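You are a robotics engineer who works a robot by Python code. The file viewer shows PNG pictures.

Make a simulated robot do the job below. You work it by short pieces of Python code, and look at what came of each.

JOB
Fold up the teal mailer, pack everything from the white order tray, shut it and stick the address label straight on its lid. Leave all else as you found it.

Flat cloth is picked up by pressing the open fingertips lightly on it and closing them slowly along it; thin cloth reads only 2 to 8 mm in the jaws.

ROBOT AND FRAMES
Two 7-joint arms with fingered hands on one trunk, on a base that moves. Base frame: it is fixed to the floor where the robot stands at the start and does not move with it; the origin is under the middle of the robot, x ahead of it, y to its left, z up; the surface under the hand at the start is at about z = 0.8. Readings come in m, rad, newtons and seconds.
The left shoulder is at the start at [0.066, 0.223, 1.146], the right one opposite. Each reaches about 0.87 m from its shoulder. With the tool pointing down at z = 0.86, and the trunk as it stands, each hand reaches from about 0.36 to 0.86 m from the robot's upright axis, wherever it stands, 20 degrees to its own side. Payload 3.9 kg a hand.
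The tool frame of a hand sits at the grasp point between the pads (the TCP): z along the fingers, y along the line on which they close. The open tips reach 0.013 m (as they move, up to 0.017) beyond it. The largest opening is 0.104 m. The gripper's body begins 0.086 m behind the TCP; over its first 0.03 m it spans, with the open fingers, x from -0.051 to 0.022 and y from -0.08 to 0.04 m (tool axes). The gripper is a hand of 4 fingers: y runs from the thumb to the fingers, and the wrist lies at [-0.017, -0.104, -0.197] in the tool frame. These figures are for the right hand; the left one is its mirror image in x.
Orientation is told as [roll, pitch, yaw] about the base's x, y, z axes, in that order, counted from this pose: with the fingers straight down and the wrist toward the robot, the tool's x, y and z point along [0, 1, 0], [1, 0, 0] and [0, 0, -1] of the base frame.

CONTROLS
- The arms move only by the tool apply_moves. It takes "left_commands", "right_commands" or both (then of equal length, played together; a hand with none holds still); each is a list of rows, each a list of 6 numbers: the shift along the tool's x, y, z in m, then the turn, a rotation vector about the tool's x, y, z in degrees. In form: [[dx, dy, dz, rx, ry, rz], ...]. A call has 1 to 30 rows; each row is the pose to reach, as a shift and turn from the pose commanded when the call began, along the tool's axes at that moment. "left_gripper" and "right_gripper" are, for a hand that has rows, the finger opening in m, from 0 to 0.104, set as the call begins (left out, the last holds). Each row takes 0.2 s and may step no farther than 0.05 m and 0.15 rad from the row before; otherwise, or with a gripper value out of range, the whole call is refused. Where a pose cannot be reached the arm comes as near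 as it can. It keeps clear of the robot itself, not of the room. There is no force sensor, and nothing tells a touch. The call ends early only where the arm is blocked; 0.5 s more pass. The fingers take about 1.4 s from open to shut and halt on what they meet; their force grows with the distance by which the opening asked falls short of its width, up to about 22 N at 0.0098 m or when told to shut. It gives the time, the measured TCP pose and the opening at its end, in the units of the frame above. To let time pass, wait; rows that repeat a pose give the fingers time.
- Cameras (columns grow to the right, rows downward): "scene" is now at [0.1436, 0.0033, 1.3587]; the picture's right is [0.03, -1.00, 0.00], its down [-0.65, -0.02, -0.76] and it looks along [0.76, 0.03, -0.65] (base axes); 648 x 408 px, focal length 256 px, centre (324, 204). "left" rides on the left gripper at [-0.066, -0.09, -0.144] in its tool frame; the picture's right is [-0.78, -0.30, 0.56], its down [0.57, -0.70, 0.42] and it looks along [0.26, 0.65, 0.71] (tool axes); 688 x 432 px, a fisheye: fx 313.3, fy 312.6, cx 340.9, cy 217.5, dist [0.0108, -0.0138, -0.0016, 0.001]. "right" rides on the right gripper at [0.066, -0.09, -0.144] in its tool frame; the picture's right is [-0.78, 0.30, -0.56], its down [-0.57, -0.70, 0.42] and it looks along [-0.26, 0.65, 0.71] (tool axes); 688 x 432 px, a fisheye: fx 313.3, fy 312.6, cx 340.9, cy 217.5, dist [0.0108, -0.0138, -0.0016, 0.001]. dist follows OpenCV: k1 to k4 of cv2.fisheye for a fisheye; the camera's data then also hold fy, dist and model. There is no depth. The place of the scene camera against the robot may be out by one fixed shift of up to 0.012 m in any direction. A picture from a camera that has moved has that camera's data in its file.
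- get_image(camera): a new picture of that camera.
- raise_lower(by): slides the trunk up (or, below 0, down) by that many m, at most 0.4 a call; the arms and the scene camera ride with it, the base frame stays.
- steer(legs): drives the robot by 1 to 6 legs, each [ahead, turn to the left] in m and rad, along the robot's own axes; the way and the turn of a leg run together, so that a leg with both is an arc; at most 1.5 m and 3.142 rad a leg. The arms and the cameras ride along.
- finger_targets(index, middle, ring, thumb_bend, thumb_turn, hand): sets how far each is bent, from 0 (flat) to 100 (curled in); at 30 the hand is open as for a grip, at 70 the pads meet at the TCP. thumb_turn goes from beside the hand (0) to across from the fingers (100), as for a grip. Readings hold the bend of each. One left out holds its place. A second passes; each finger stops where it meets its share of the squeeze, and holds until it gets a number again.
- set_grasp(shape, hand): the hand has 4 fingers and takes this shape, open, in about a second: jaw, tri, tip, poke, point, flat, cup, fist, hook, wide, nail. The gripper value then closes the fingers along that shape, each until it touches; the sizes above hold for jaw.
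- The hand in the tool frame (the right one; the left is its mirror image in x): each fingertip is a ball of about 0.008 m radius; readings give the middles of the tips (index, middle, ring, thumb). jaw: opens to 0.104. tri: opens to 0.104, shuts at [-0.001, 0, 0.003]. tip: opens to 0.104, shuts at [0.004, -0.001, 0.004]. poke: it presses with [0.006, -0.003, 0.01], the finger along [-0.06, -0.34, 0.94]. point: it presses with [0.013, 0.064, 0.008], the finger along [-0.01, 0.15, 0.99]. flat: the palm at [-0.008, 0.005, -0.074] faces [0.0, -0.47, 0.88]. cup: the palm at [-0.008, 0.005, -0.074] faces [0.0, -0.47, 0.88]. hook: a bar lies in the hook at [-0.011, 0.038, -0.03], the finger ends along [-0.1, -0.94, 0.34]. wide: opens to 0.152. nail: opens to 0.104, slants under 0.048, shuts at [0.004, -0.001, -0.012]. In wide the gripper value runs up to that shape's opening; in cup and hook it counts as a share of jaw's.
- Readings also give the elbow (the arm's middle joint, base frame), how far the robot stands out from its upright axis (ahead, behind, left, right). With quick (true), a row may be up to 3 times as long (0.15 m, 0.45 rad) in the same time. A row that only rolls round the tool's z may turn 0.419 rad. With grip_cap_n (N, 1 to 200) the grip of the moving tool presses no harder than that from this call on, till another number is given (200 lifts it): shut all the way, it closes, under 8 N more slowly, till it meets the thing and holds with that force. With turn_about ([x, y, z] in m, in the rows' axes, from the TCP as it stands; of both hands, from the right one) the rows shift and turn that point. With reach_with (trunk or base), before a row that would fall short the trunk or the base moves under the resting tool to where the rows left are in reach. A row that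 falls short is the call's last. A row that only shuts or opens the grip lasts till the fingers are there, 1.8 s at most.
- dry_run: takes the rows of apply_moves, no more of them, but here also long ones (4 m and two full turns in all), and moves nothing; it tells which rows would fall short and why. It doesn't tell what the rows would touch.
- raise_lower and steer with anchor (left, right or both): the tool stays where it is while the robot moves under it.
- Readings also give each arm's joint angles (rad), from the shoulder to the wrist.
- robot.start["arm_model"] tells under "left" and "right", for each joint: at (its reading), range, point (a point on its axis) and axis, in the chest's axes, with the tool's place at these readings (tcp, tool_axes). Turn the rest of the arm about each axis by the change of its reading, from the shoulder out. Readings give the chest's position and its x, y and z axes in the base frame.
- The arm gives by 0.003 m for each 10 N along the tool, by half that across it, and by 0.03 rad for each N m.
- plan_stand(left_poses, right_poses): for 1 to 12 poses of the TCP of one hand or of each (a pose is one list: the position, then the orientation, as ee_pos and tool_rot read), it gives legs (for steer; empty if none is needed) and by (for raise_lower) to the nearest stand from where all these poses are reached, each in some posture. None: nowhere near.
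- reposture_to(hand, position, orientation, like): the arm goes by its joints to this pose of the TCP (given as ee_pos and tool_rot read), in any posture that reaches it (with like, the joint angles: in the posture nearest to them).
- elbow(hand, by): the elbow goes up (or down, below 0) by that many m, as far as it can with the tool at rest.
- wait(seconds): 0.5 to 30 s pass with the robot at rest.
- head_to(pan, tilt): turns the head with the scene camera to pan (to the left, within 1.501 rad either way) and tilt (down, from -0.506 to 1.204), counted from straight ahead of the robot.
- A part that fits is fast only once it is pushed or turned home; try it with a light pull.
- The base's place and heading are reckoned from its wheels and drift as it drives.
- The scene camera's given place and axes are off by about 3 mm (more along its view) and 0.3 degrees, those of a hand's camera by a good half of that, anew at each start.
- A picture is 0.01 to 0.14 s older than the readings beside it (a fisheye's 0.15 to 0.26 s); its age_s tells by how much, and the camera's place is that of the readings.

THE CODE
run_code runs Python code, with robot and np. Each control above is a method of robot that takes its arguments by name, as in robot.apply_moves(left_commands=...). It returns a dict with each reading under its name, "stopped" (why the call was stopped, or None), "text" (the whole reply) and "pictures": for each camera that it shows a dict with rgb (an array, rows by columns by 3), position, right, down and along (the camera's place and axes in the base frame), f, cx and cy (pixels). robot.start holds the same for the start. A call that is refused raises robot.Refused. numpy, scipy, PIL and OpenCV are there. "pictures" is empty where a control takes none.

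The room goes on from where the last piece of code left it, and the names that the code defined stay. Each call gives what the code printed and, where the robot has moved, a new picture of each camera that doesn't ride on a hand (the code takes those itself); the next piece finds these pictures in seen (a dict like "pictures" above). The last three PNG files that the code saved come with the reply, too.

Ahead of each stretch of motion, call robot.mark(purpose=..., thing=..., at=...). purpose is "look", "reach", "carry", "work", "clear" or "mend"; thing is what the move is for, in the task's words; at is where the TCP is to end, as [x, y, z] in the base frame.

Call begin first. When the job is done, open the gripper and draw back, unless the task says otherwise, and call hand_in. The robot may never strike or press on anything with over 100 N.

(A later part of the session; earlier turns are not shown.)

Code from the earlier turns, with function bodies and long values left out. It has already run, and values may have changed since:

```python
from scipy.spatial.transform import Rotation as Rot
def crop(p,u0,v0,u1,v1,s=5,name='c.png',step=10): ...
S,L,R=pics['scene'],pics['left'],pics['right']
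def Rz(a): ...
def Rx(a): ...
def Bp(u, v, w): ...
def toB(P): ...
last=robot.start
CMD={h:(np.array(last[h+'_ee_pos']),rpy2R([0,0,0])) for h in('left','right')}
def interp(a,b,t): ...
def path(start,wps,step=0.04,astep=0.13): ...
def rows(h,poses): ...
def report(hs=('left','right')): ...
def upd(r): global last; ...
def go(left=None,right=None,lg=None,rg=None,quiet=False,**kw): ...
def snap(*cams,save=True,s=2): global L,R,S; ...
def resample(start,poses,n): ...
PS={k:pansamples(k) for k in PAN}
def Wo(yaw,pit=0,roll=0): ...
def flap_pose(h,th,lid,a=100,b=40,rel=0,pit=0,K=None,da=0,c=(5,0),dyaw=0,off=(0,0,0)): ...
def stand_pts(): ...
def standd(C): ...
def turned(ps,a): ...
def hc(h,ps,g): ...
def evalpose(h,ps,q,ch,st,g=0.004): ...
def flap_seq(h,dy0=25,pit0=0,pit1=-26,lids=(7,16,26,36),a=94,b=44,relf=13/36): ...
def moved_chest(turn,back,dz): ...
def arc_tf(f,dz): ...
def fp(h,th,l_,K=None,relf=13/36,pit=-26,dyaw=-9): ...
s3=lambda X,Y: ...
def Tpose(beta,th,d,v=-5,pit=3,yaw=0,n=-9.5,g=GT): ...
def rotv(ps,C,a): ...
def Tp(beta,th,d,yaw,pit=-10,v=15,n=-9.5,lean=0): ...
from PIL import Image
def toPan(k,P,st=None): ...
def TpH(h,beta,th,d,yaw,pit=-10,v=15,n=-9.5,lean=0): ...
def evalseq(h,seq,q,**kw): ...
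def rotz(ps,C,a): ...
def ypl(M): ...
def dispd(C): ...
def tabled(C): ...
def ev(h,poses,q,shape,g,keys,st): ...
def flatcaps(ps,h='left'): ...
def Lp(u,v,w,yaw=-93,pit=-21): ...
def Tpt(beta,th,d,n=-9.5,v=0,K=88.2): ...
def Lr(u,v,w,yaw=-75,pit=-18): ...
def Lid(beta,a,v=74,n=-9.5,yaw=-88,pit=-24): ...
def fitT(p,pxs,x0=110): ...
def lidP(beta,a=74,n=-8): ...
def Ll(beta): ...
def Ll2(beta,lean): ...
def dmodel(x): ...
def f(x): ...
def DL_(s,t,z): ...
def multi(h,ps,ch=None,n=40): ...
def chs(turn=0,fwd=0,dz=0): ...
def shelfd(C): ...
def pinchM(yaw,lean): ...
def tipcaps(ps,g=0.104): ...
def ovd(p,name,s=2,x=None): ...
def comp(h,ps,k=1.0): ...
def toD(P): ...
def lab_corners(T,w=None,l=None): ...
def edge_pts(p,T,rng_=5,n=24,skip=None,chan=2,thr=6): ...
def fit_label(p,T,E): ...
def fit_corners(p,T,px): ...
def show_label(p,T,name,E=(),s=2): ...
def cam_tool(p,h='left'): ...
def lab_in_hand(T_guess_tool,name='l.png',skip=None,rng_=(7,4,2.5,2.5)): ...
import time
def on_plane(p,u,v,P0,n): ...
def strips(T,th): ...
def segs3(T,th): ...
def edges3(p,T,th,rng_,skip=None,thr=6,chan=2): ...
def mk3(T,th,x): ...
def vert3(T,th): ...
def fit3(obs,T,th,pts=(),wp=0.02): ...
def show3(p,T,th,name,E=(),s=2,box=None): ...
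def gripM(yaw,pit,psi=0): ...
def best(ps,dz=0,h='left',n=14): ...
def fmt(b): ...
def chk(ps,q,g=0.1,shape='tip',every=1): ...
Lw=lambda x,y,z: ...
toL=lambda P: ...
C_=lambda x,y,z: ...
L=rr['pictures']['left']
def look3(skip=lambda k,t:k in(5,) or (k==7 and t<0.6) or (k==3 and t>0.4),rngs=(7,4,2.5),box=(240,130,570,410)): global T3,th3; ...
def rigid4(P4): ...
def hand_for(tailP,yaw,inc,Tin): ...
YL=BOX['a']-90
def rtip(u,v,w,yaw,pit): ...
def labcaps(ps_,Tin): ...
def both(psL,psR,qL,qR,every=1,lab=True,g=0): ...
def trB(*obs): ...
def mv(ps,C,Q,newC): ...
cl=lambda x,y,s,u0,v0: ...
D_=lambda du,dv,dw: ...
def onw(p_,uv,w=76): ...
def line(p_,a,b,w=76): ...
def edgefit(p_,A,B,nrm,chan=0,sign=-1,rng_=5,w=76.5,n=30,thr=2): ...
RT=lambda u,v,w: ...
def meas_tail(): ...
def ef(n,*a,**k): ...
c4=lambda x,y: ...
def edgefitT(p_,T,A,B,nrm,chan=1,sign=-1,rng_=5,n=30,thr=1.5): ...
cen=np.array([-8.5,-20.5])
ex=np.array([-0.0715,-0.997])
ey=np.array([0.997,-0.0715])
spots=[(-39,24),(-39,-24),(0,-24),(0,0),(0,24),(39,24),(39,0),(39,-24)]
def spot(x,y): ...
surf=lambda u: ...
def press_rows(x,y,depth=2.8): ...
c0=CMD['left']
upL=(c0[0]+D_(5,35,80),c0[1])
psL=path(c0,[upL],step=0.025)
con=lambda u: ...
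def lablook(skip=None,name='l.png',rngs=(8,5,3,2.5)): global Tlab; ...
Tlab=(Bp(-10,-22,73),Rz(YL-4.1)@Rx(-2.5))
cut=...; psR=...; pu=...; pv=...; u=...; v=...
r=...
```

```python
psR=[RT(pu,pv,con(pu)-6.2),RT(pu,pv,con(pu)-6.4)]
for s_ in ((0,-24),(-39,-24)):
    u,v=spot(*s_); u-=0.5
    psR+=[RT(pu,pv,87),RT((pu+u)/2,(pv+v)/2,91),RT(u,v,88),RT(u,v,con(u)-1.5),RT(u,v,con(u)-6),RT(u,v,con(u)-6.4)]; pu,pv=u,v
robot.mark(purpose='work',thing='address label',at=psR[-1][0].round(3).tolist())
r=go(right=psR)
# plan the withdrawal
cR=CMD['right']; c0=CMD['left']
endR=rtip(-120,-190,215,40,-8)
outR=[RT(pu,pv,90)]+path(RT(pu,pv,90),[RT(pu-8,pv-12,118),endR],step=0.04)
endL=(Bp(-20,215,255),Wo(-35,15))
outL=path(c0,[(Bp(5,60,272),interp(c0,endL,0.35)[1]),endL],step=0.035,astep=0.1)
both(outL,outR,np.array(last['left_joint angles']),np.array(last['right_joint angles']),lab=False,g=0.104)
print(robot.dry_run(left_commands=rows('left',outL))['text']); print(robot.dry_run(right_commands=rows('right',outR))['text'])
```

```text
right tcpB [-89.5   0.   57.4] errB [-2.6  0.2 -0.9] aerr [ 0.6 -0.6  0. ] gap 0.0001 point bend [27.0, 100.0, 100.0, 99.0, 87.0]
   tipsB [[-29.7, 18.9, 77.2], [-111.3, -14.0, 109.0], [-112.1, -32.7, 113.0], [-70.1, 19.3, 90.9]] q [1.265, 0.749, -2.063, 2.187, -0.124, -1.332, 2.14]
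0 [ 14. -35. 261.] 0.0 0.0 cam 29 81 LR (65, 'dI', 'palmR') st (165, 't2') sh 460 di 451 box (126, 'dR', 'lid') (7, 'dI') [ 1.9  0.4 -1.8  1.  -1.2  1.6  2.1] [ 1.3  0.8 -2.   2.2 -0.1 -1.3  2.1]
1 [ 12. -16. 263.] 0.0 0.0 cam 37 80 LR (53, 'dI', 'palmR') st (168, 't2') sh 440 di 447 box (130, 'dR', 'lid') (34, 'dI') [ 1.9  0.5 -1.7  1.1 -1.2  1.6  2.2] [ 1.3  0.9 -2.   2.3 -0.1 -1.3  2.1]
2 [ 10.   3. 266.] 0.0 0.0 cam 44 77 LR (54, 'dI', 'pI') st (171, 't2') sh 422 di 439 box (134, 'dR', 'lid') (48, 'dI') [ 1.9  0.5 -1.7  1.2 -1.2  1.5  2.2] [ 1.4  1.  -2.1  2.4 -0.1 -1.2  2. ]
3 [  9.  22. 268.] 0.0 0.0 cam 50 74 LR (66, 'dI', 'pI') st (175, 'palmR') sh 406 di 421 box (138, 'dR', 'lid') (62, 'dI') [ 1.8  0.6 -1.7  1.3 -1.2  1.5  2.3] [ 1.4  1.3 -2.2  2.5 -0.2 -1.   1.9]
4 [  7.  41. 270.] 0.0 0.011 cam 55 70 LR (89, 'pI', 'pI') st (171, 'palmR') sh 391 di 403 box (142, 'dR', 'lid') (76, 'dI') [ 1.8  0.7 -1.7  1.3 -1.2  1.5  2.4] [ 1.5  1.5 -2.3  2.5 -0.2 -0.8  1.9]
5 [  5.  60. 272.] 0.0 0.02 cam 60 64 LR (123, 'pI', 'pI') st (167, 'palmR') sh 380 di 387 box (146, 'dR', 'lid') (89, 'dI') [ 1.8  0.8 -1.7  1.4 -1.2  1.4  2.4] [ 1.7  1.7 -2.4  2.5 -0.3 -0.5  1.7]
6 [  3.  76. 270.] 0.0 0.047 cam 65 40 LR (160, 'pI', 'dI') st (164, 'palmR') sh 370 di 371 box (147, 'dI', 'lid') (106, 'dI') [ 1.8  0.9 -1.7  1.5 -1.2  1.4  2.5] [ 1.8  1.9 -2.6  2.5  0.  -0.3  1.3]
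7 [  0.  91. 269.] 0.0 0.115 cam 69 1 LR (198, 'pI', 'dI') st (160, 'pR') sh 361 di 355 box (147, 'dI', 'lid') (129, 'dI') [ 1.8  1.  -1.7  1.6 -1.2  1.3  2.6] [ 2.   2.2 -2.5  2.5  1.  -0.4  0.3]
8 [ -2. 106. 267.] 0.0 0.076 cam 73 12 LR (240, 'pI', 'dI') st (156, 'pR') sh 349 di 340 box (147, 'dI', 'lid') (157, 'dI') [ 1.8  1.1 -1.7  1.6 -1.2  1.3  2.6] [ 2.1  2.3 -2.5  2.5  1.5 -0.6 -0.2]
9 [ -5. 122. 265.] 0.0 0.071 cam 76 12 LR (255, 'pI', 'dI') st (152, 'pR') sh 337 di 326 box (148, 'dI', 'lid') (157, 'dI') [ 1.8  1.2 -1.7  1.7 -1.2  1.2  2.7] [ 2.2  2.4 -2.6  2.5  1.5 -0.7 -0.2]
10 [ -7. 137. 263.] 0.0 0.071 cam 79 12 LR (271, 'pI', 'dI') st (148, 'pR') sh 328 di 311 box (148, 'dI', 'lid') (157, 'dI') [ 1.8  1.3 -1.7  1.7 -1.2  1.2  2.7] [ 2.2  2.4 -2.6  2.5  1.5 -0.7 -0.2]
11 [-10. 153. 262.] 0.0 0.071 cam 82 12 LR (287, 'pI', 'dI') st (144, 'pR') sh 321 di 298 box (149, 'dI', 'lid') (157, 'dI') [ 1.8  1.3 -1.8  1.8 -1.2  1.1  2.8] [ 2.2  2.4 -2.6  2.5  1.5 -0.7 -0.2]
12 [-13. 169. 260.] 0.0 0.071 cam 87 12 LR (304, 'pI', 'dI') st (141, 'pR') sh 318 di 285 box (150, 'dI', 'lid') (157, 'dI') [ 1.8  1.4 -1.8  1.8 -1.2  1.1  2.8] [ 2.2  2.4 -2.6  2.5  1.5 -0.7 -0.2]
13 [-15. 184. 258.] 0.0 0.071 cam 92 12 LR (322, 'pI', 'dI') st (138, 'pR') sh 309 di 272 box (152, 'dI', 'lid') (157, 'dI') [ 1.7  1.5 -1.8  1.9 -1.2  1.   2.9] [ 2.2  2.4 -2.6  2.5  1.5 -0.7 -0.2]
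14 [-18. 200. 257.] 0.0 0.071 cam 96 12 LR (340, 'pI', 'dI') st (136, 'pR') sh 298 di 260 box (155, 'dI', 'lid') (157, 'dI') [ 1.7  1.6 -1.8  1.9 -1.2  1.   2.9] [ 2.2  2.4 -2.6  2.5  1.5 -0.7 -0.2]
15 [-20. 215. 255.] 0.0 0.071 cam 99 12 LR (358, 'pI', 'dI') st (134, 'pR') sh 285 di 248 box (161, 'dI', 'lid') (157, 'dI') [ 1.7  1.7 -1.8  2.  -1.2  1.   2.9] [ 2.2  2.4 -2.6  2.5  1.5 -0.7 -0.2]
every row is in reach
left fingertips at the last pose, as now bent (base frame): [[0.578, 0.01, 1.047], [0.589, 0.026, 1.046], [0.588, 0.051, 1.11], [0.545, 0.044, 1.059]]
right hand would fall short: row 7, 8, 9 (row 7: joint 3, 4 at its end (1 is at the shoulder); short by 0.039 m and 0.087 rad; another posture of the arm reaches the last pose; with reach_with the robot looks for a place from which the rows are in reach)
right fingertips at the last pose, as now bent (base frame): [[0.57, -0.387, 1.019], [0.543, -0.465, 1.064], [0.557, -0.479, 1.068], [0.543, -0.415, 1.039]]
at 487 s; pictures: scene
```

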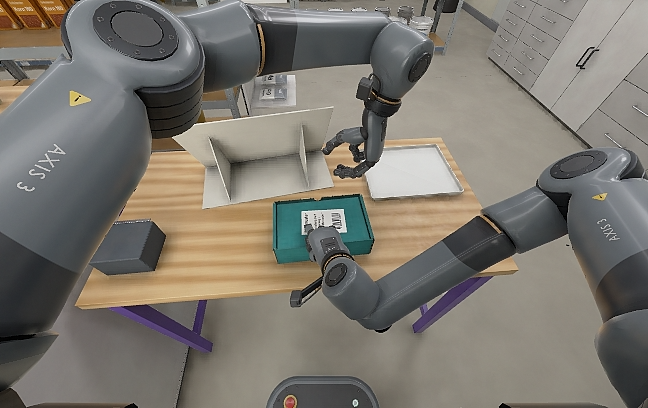

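```python
endR=rtip(-25,-225,215,35,4)
outR=[RT(pu,pv,90)]+path(RT(pu,pv,90),[RT(pu-2,pv-12,112),rtip(-35,-90,140,15,-8),endR],step=0.03)
endL=(Bp(-10,225,255),Wo(-48,18))
outL=path(c0,[(Bp(8,60,275),interp(c0,endL,0.35)[1]),endL],step=0.035,astep=0.1)
both(outL,outR,np.array(last['left_joint angles']),np.array(last['right_joint angles']),lab=False,g=0.104,every=2)
dl=robot.dry_run(left_commands=rows('left',outL))['text']; dr=robot.dry_run(right_commands=rows('right',outR))['text']; print(dl,dr,len(outL),len(outR))
```

```text
0 [ 14. -31. 262.] 0.0 0.0 cam 29 81 LR (65, 'dI', 'palmR') st (164, 't2') sh 456 di 450 box (127, 'dR', 'lid') (7, 'dI') [ 1.9  0.4 -1.8  1.  -1.2  1.6  2.1] [ 1.3  0.8 -2.   2.2 -0.1 -1.3  2.1]
2 [ 11.  14. 269.] 0.0 0.0 cam 43 78 LR (53, 'dI', 'palmI') st (170, 't2') sh 413 di 430 box (138, 'dR', 'lid') (35, 'dI') [ 1.9  0.6 -1.7  1.2 -1.2  1.5  2.2] [ 1.4  1.  -2.1  2.4 -0.1 -1.2  2. ]
4 [  8.  60. 275.] 0.0 0.0 cam 53 72 LR (88, 'pI', 'palmI') st (170, 'palmR') sh 381 di 390 box (148, 'dR', 'lid') (49, 'dI') [ 1.8  0.8 -1.7  1.4 -1.2  1.4  2.4] [ 1.5  1.3 -2.1  2.4 -0.  -0.9  1.9]
6 [  4.  97. 271.] 0.0 0.0 cam 62 60 LR (147, 'pI', 'pI') st (161, 'palmR') sh 358 di 352 box (148, 'dR', 'lid') (68, 'dI') [ 1.8  1.  -1.7  1.5 -1.2  1.4  2.5] [ 1.6  1.5 -2.2  2.5  0.1 -0.6  1.7]
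8 [  0. 133. 266.] 0.0 0.0 cam 69 33 LR (213, 'pI', 'pI') st (153, 'pR') sh 330 di 317 box (148, 'dI', 'lid') (102, 'dI') [ 1.8  1.2 -1.7  1.7 -1.2  1.3  2.5] [ 1.9  1.6 -2.4  2.4  0.6 -0.4  1.1]
10 [ -4. 170. 262.] 0.0 0.0 cam 73 1 LR (291, 'pI', 'dI') st (144, 'pR') sh 312 di 284 box (149, 'dI', 'lid') (147, 'dI') [ 1.7  1.4 -1.7  1.7 -1.2  1.2  2.6] [ 2.3  1.7 -2.6  2.4  1.4 -0.4  0.4]
12 [ -8. 207. 257.] 0.0 0.0 cam 77 3 LR (352, 'pI', 'dI') st (136, 'pR') sh 289 di 254 box (154, 'dI', 'lid') (170, 'dI') [ 1.7  1.5 -1.7  1.8 -1.2  1.1  2.6] [ 2.3  1.7 -2.5  2.3  1.7 -0.5  0. ]
13 [-10. 225. 255.] 0.0 0.0 cam 78 3 LR (372, 'pI', 'dI') st (132, 'pR') sh 272 di 239 box (160, 'dI', 'lid') (170, 'dI') [ 1.7  1.6 -1.8  1.9 -1.1  1.   2.6] [ 2.3  1.7 -2.5  2.3  1.7 -0.5  0. ]
every row is in reach
left fingertips at the last pose, as now bent (base frame): [[0.58, 0.02, 1.045], [0.594, 0.034, 1.045], [0.601, 0.056, 1.11], [0.556, 0.06, 1.061]] every row is in reach
right fingertips at the last pose, as now bent (base frame): [[0.671, -0.398, 1.018], [0.645, -0.465, 1.078], [0.658, -0.478, 1.083], [0.645, -0.419, 1.046]] 14 12
at 487 s; pictures: scene
```

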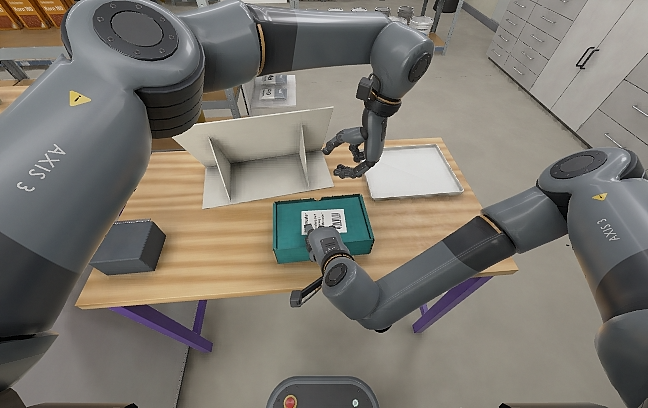

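```python
endR=rtip(-15,-205,200,65,0)
outR=[RT(pu,pv,90)]+path(RT(pu,pv,90),[RT(pu-2,pv-12,112),rtip(-30,-85,138,28,-9),endR],step=0.03)
both(outL,outR,np.array(last['left_joint angles']),np.array(last['right_joint angles']),lab=False,g=0.104,every=2)
dr=robot.dry_run(right_commands=rows('right',outR))['text']; print(dr)
if 'every row' in dr:
    robot.mark(purpose='clear',thing='teal mailer',at=endR[0].round(3).tolist())
    r=go(left=outL,right=outR,lg=0.104,rg=0.104)
    if not r.get('stopped'): r=upd(robot.set_grasp(shape='jaw',hand='right'))
    time.sleep(0.5); snap('left','right','scene',save=False)
    crop(S,255,175,395,285,9,'a.png'); Image.fromarray(R['rgb']).resize((1376,864),Image.LANCZOS).save('r.png'); Image.fromarray(L['rgb']).resize((1376,864),Image.LANCZOS).save('l.png')
```

```text
0 [ 14. -31. 262.] 0.0 0.0 cam 29 81 LR (65, 'dI', 'palmR') st (164, 't2') sh 456 di 450 box (127, 'dR', 'lid') (7, 'dI') [ 1.9  0.4 -1.8  1.  -1.2  1.6  2.1] [ 1.3  0.8 -2.   2.2 -0.1 -1.3  2.1]
2 [ 11.  14. 269.] 0.0 0.0 cam 43 77 LR (52, 'dI', 'palmI') st (170, 't2') sh 413 di 430 box (138, 'dR', 'lid') (35, 'dI') [ 1.9  0.6 -1.7  1.2 -1.2  1.5  2.2] [ 1.4  1.  -2.1  2.3 -0.1 -1.1  2. ]
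4 [  8.  60. 275.] 0.0 0.0 cam 53 70 LR (89, 'pI', 'palmI') st (170, 'palmR') sh 381 di 390 box (148, 'dR', 'lid') (47, 'dI') [ 1.8  0.8 -1.7  1.4 -1.2  1.4  2.4] [ 1.5  1.3 -2.2  2.4 -0.1 -0.7  1.9]
6 [  4.  97. 271.] 0.0 0.0 cam 62 57 LR (143, 'pI', 'pI') st (161, 'palmR') sh 358 di 352 box (148, 'dR', 'lid') (64, 'dI') [ 1.8  1.  -1.7  1.5 -1.2  1.4  2.5] [ 1.7  1.5 -2.3  2.3 -0.  -0.3  1.6]
8 [  0. 133. 266.] 0.0 0.003 cam 69 57 LR (204, 'pI', 'pI') st (153, 'pR') sh 330 di 317 box (148, 'dI', 'lid') (89, 'dI') [ 1.8  1.2 -1.7  1.7 -1.2  1.3  2.5] [ 2.   1.5 -2.6  2.1 -0.1  0.1  1.6]
10 [ -4. 170. 262.] 0.0 0.0 cam 73 49 LR (276, 'pI', 'dI') st (144, 'pR') sh 312 di 284 box (149, 'dI', 'lid') (125, 'dI') [ 1.7  1.4 -1.7  1.7 -1.2  1.2  2.6] [ 2.   1.4 -2.6  1.9 -0.2  0.5  1.6]
12 [ -8. 207. 257.] 0.0 0.0 cam 77 35 LR (334, 'pI', 'dI') st (136, 'pR') sh 289 di 254 box (154, 'dI', 'lid') (146, 'dI') [ 1.7  1.5 -1.7  1.8 -1.2  1.1  2.6] [ 2.   1.4 -2.5  1.7 -0.2  0.7  1.5]
13 [-10. 225. 255.] 0.0 0.0 cam 78 35 LR (354, 'pI', 'dI') st (132, 'pR') sh 272 di 239 box (160, 'dI', 'lid') (146, 'dI') [ 1.7  1.6 -1.8  1.9 -1.1  1.   2.6] [ 2.   1.4 -2.5  1.7 -0.2  0.7  1.5]
every row is in reach
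right fingertips at the last pose, as now bent (base frame): [[0.674, -0.375, 1.004], [0.684, -0.45, 1.059], [0.703, -0.456, 1.063], [0.663, -0.409, 1.029]]
left tcpB [-10.9 228.2 253.1] errB [-0.9  3.2 -1.9] aerr [-0.5 -0.1 -0.3] gap 0.1029 tri bend [33.0, 30.0, 95.0, 30.0, 98.0]
   tipsB [[1.7, 177.3, 232.7], [24.3, 184.4, 232.0], [20.9, 233.3, 306.4], [-37.4, 279.2, 269.8]] q [1.681, 1.634, -1.765, 1.873, -1.129, 1.033, 2.615]
right tcpB [ -29.8 -267.3  198.3] errB [-0.4 -0.7 -2.6] aerr [ 0.1  0.  -0. ] gap 0.0959 point bend [30.0, 100.0, 100.0, 99.0, 87.0]
   tipsB [[-14.9, -205.6, 198.9], [-22.7, -278.8, 254.5], [-6.5, -287.9, 259.2], [-32.9, -232.8, 224.2]] q [1.815, 1.497, -2.269, 1.714, -0.408, 0.747, 1.632]
at 493 s; pictures: scene, a.png, r.png, l.png
```

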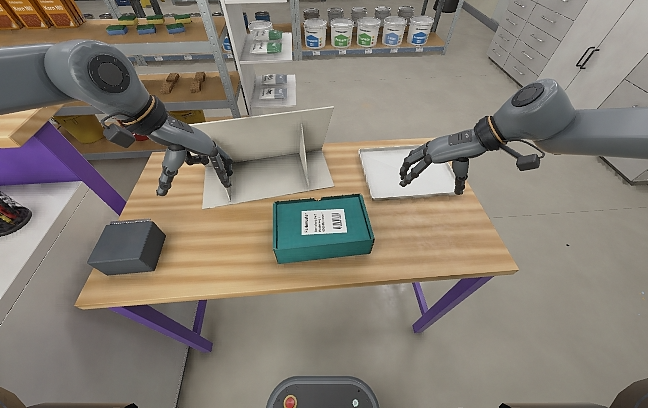

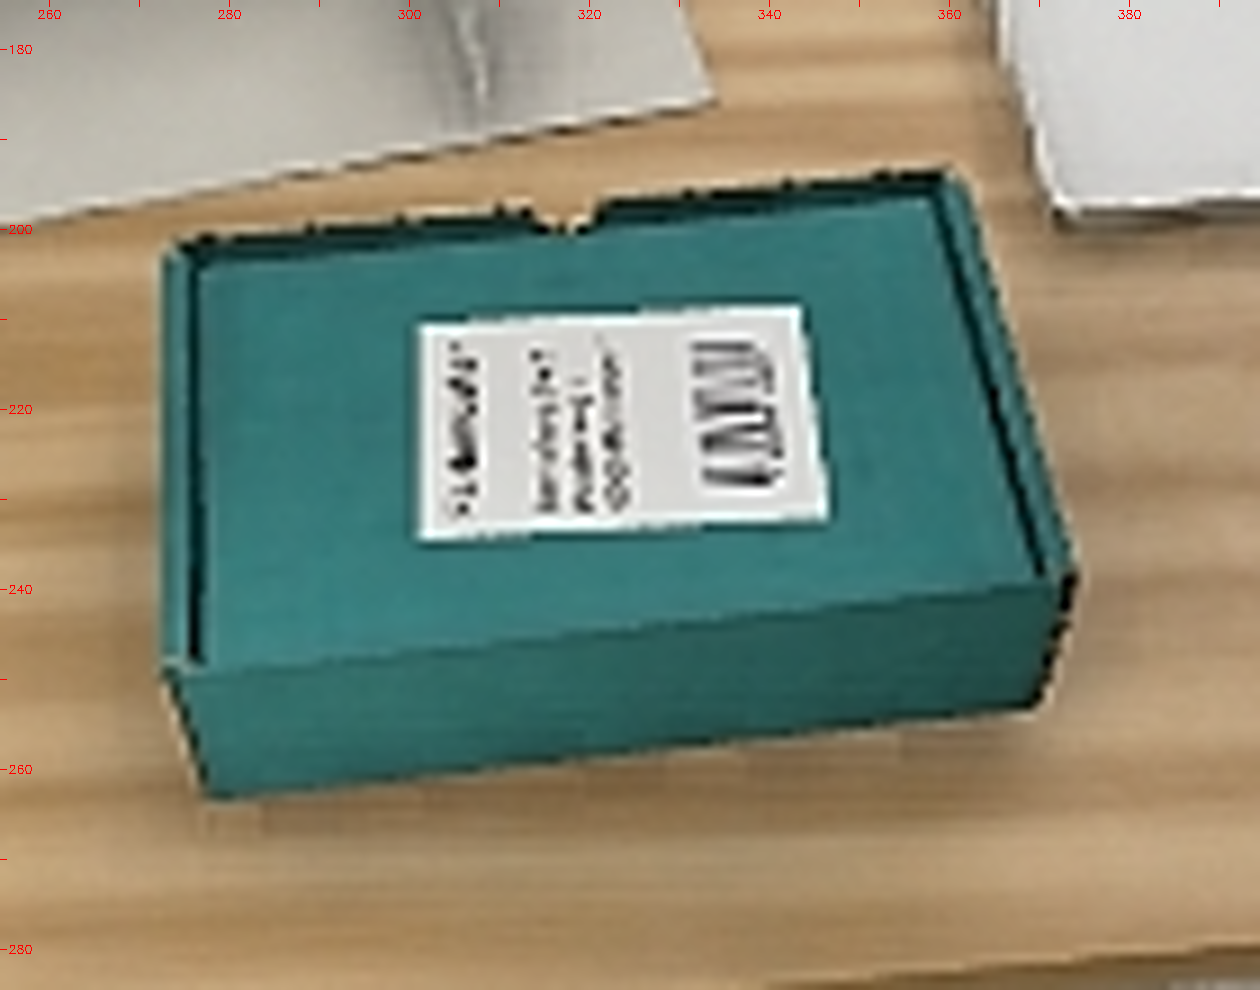

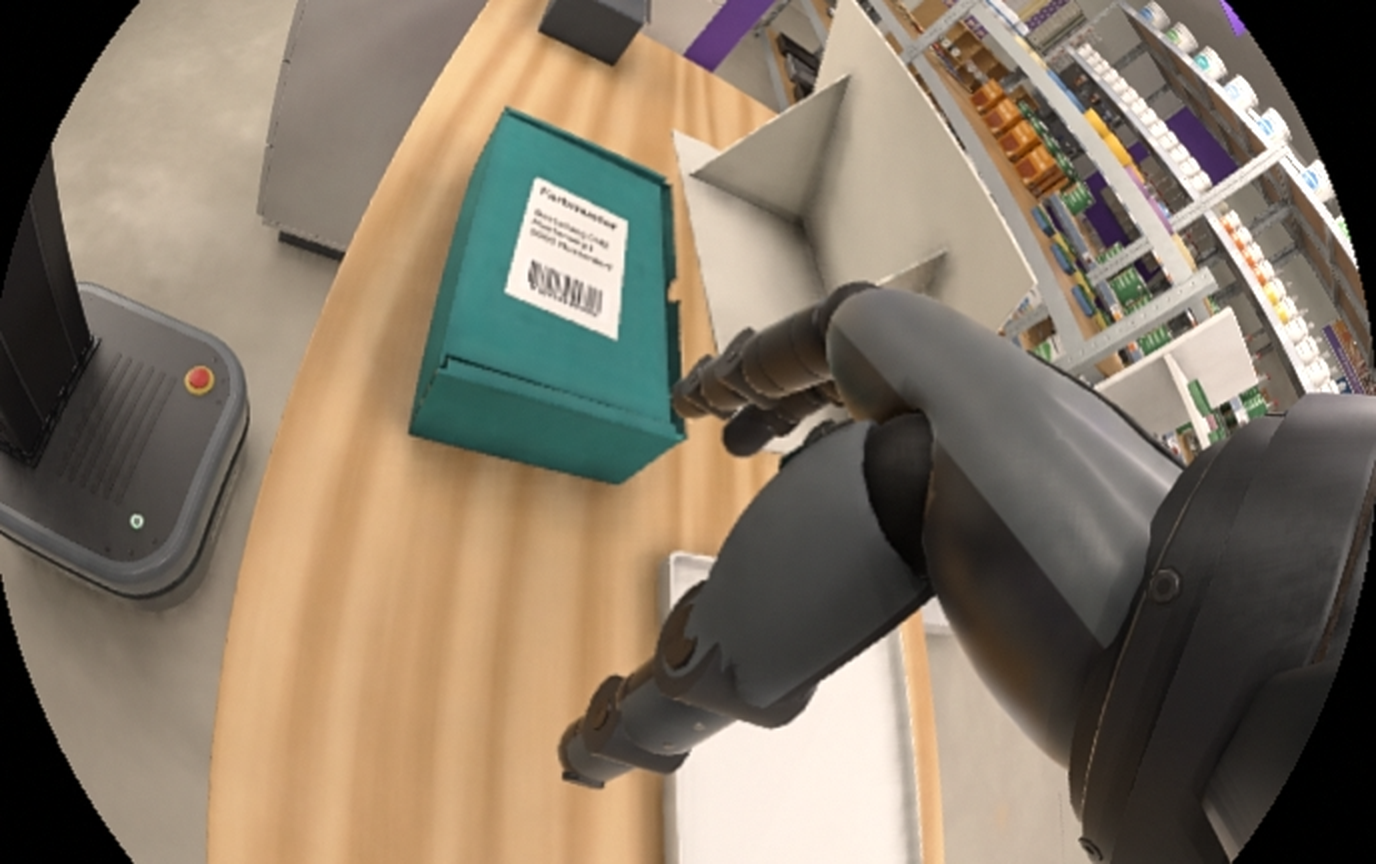

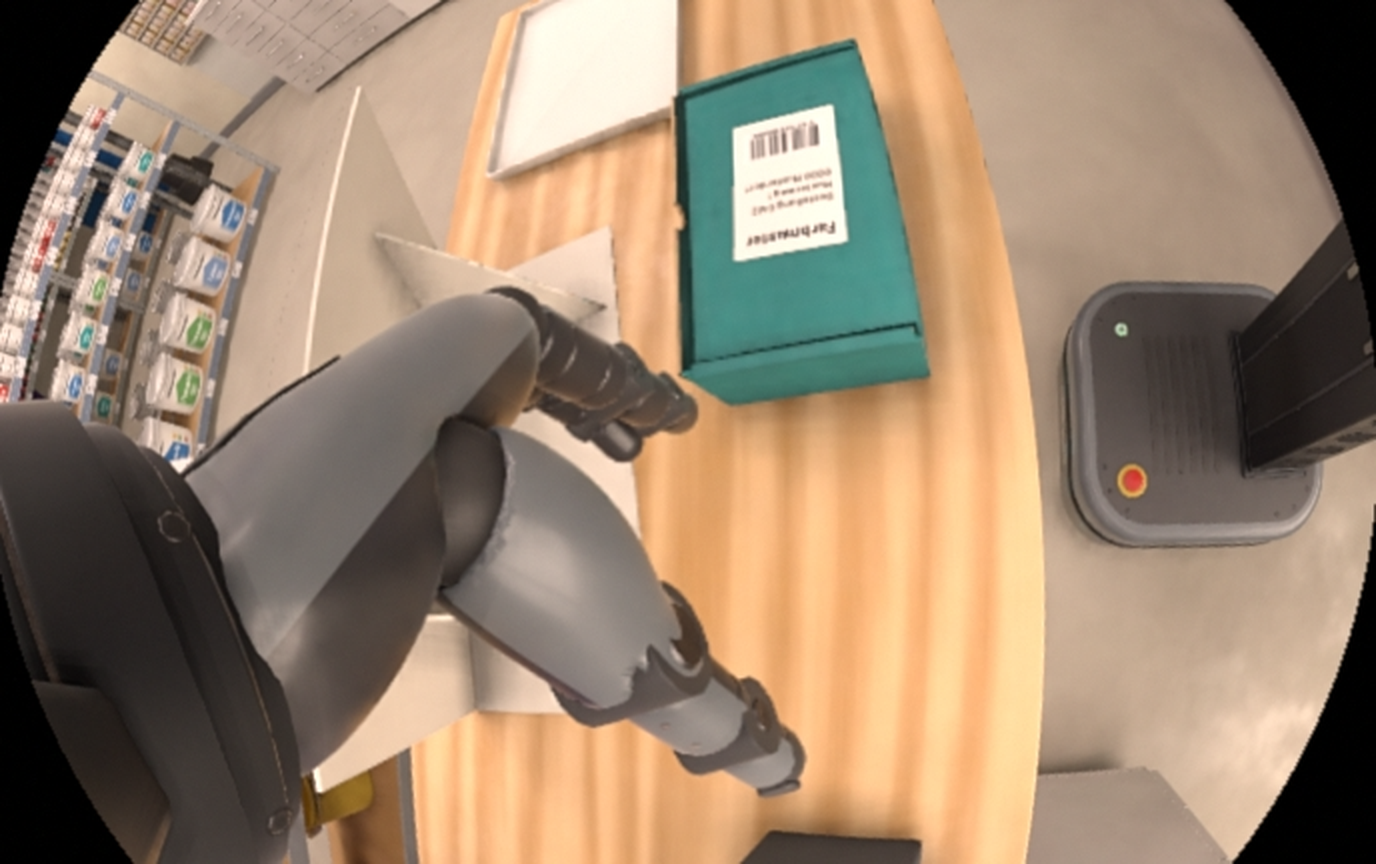

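```python
upd(robot.wait(seconds=3))
snap('left','right','scene',save=False)
for nm,p_,px in (('L',L,{0:(847/2,242/2),1:(734/2,262/2),2:(732/2,127/2),3:(832/2,104/2)}),('R',R,{0:(536/2,177/2),1:(628/2,219/2),2:(616/2,340/2),3:(504/2,292/2)})):
    T=fit_corners(p_,(Bp(-9,-22,74),Rz(YL-4)),px)
    for r_ in (5,3,2.5):
        E=edge_pts(p_,T,r_,chan=0); T,res=fit_label(p_,T,E)
    print(nm,round(res,2),len(E),toB(T[0]).round(1),np.degrees(Rot.from_matrix(Rz(YL).T@T[1]).as_rotvec()).round(2))
    print('  far',edgefitT(p_,T,(-90,73),(90,73),(0,1),rng_=10),'\n  near',edgefitT(p_,T,(-90,-70),(90,-70),(0,-1),chan=0,sign=1,rng_=10) if nm=='L' else None)
print([ (k,type(v)) for k,v in robot.start.items() if k=='pictures'])
S0=robot.start['pictures']['scene']
W_=Image.new('RGB',(1296,1632)); W_.paste(Image.fromarray(S0['rgb']).resize((1296,816),Image.LANCZOS),(0,0)); W_.paste(Image.fromarray(S['rgb']).resize((1296,816),Image.LANCZOS),(0,816)); W_.save('a.png')
crop(R,190,40,360,255,6,'r.png'); crop(L,325,10,480,215,6,'l.png')
```

```text
L 0.07 96 [-11.4 -24.7  75.3] [-2.31 -0.59 -4.64]
  far {'ang': 3.43, 'mid': [0.0, 73.2], 'n': 30, 'res': 0.19} 
  near {'ang': 3.78, 'mid': [0.0, -72.2], 'n': 30, 'res': 0.19}
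R 0.1 96 [-12.2 -21.8  74. ] [-2.35  0.59 -4.14]
  far {'ang': 3.75, 'mid': [0.0, 72.9], 'n': 30, 'res': 0.46} 
  near None
[('pictures', <class 'dict'>)]
at 499 s; pictures: scene, a.png, r.png, l.png
```

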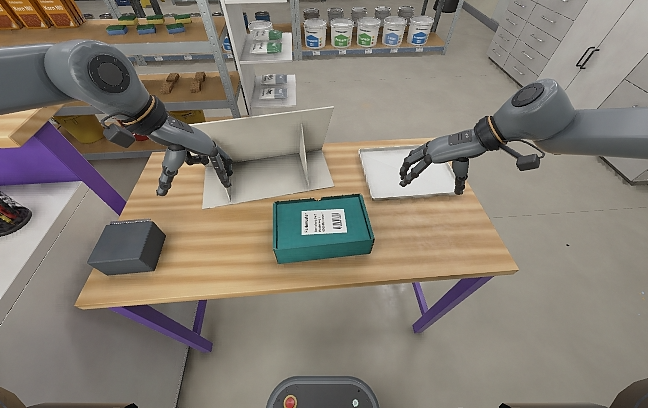

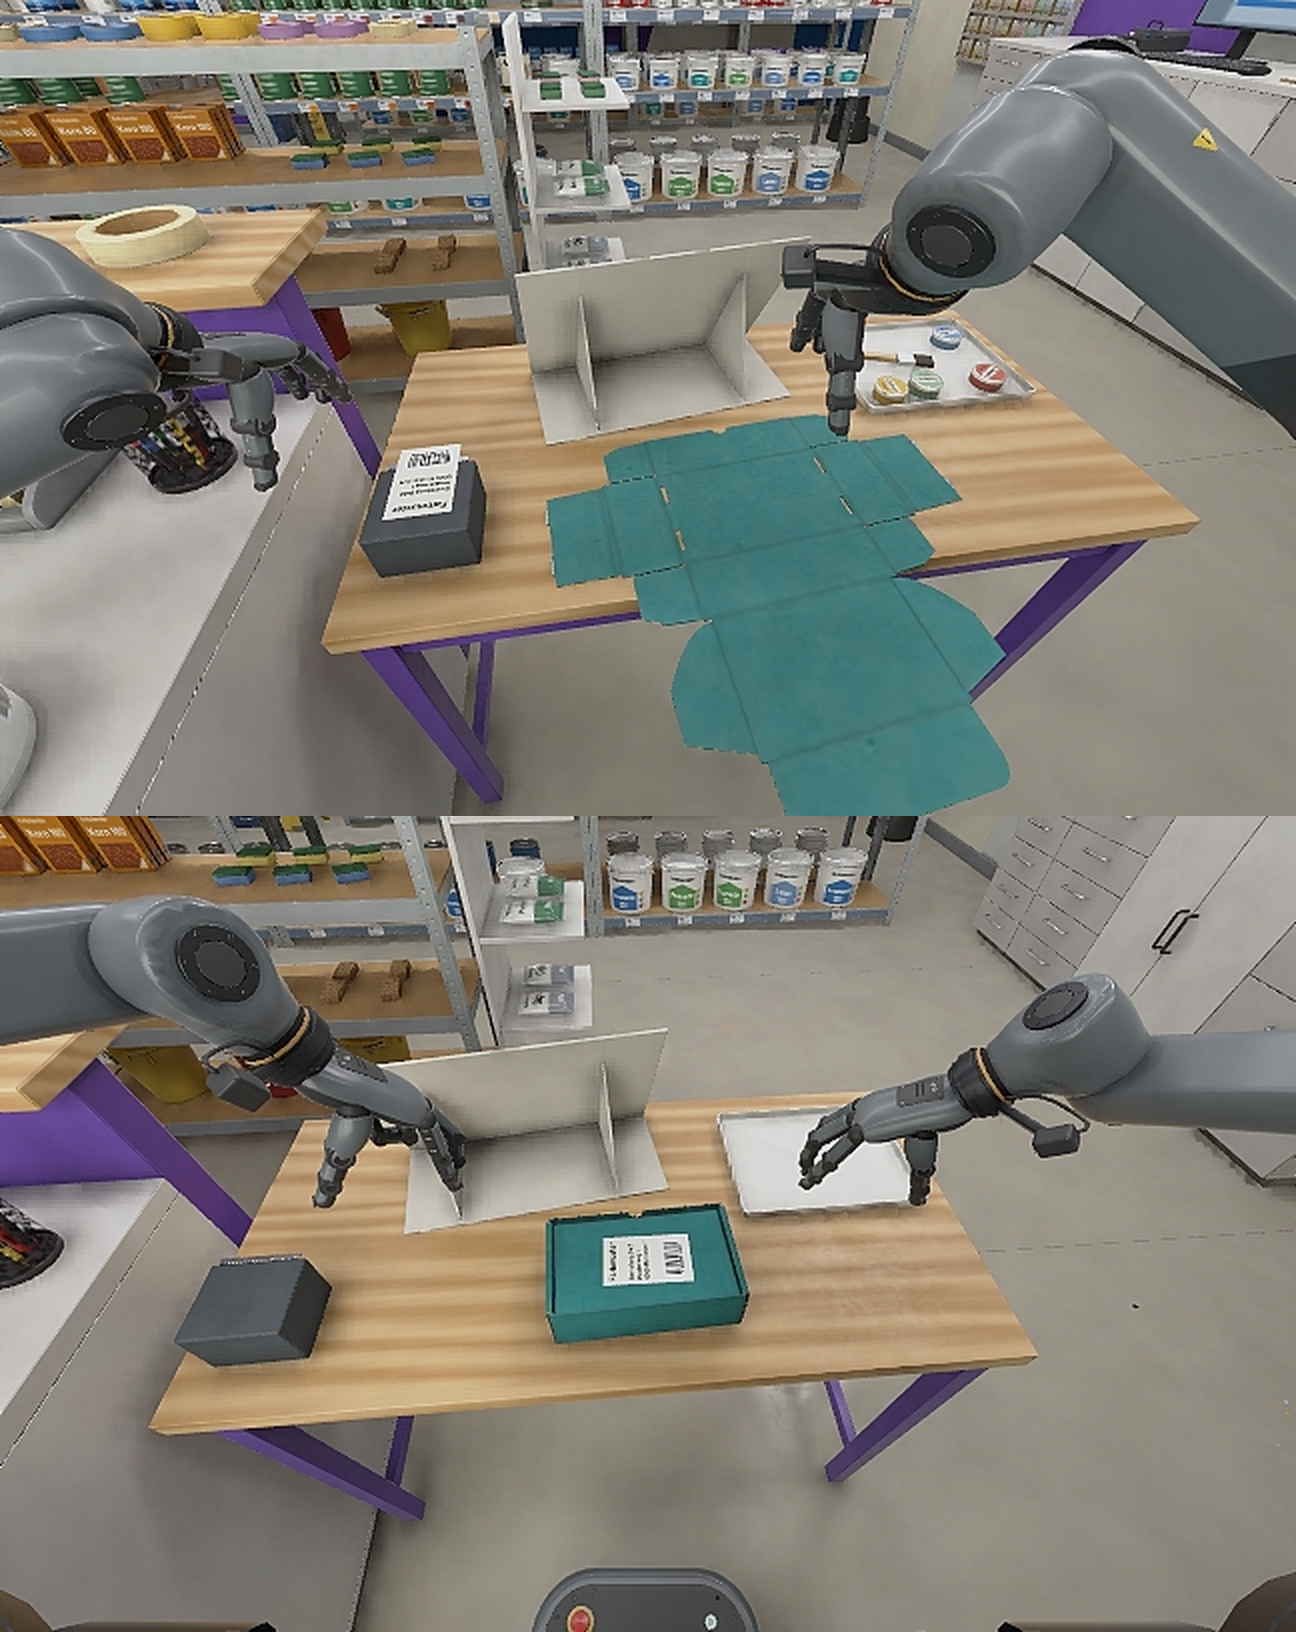

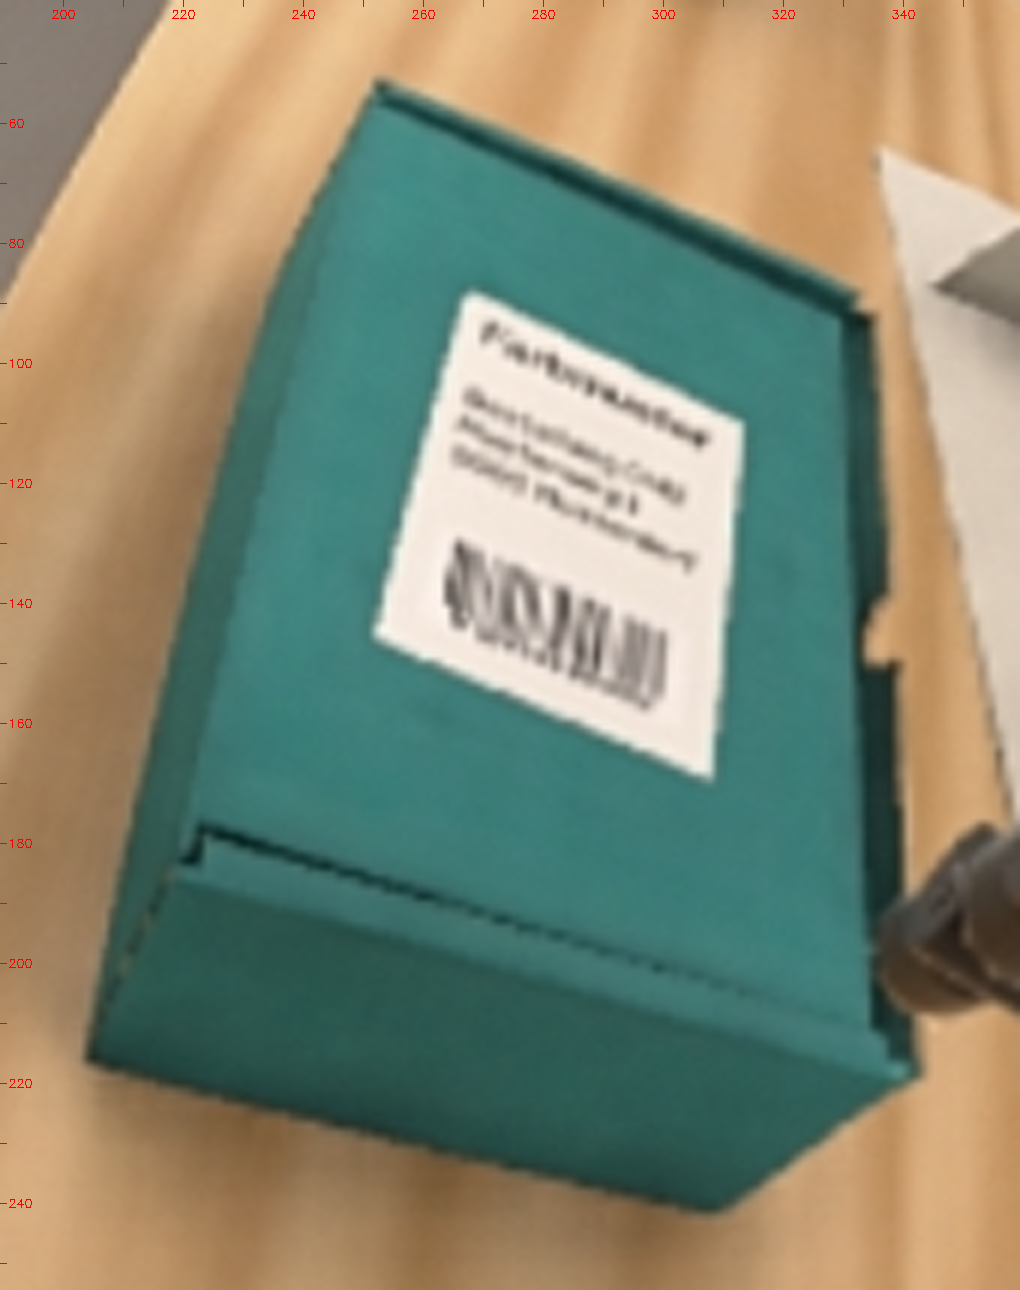

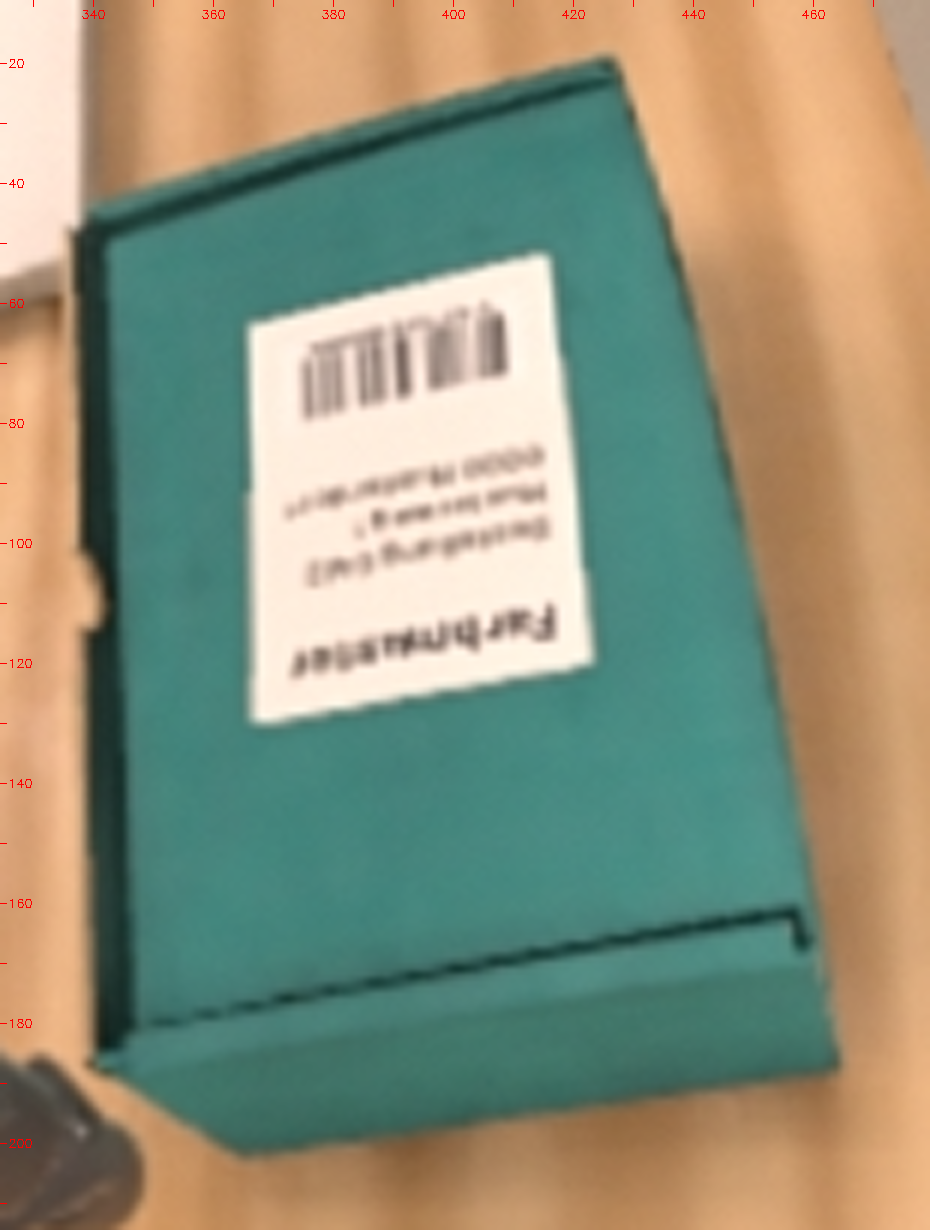

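Request:
hand_in()

```text
Handed in.
```

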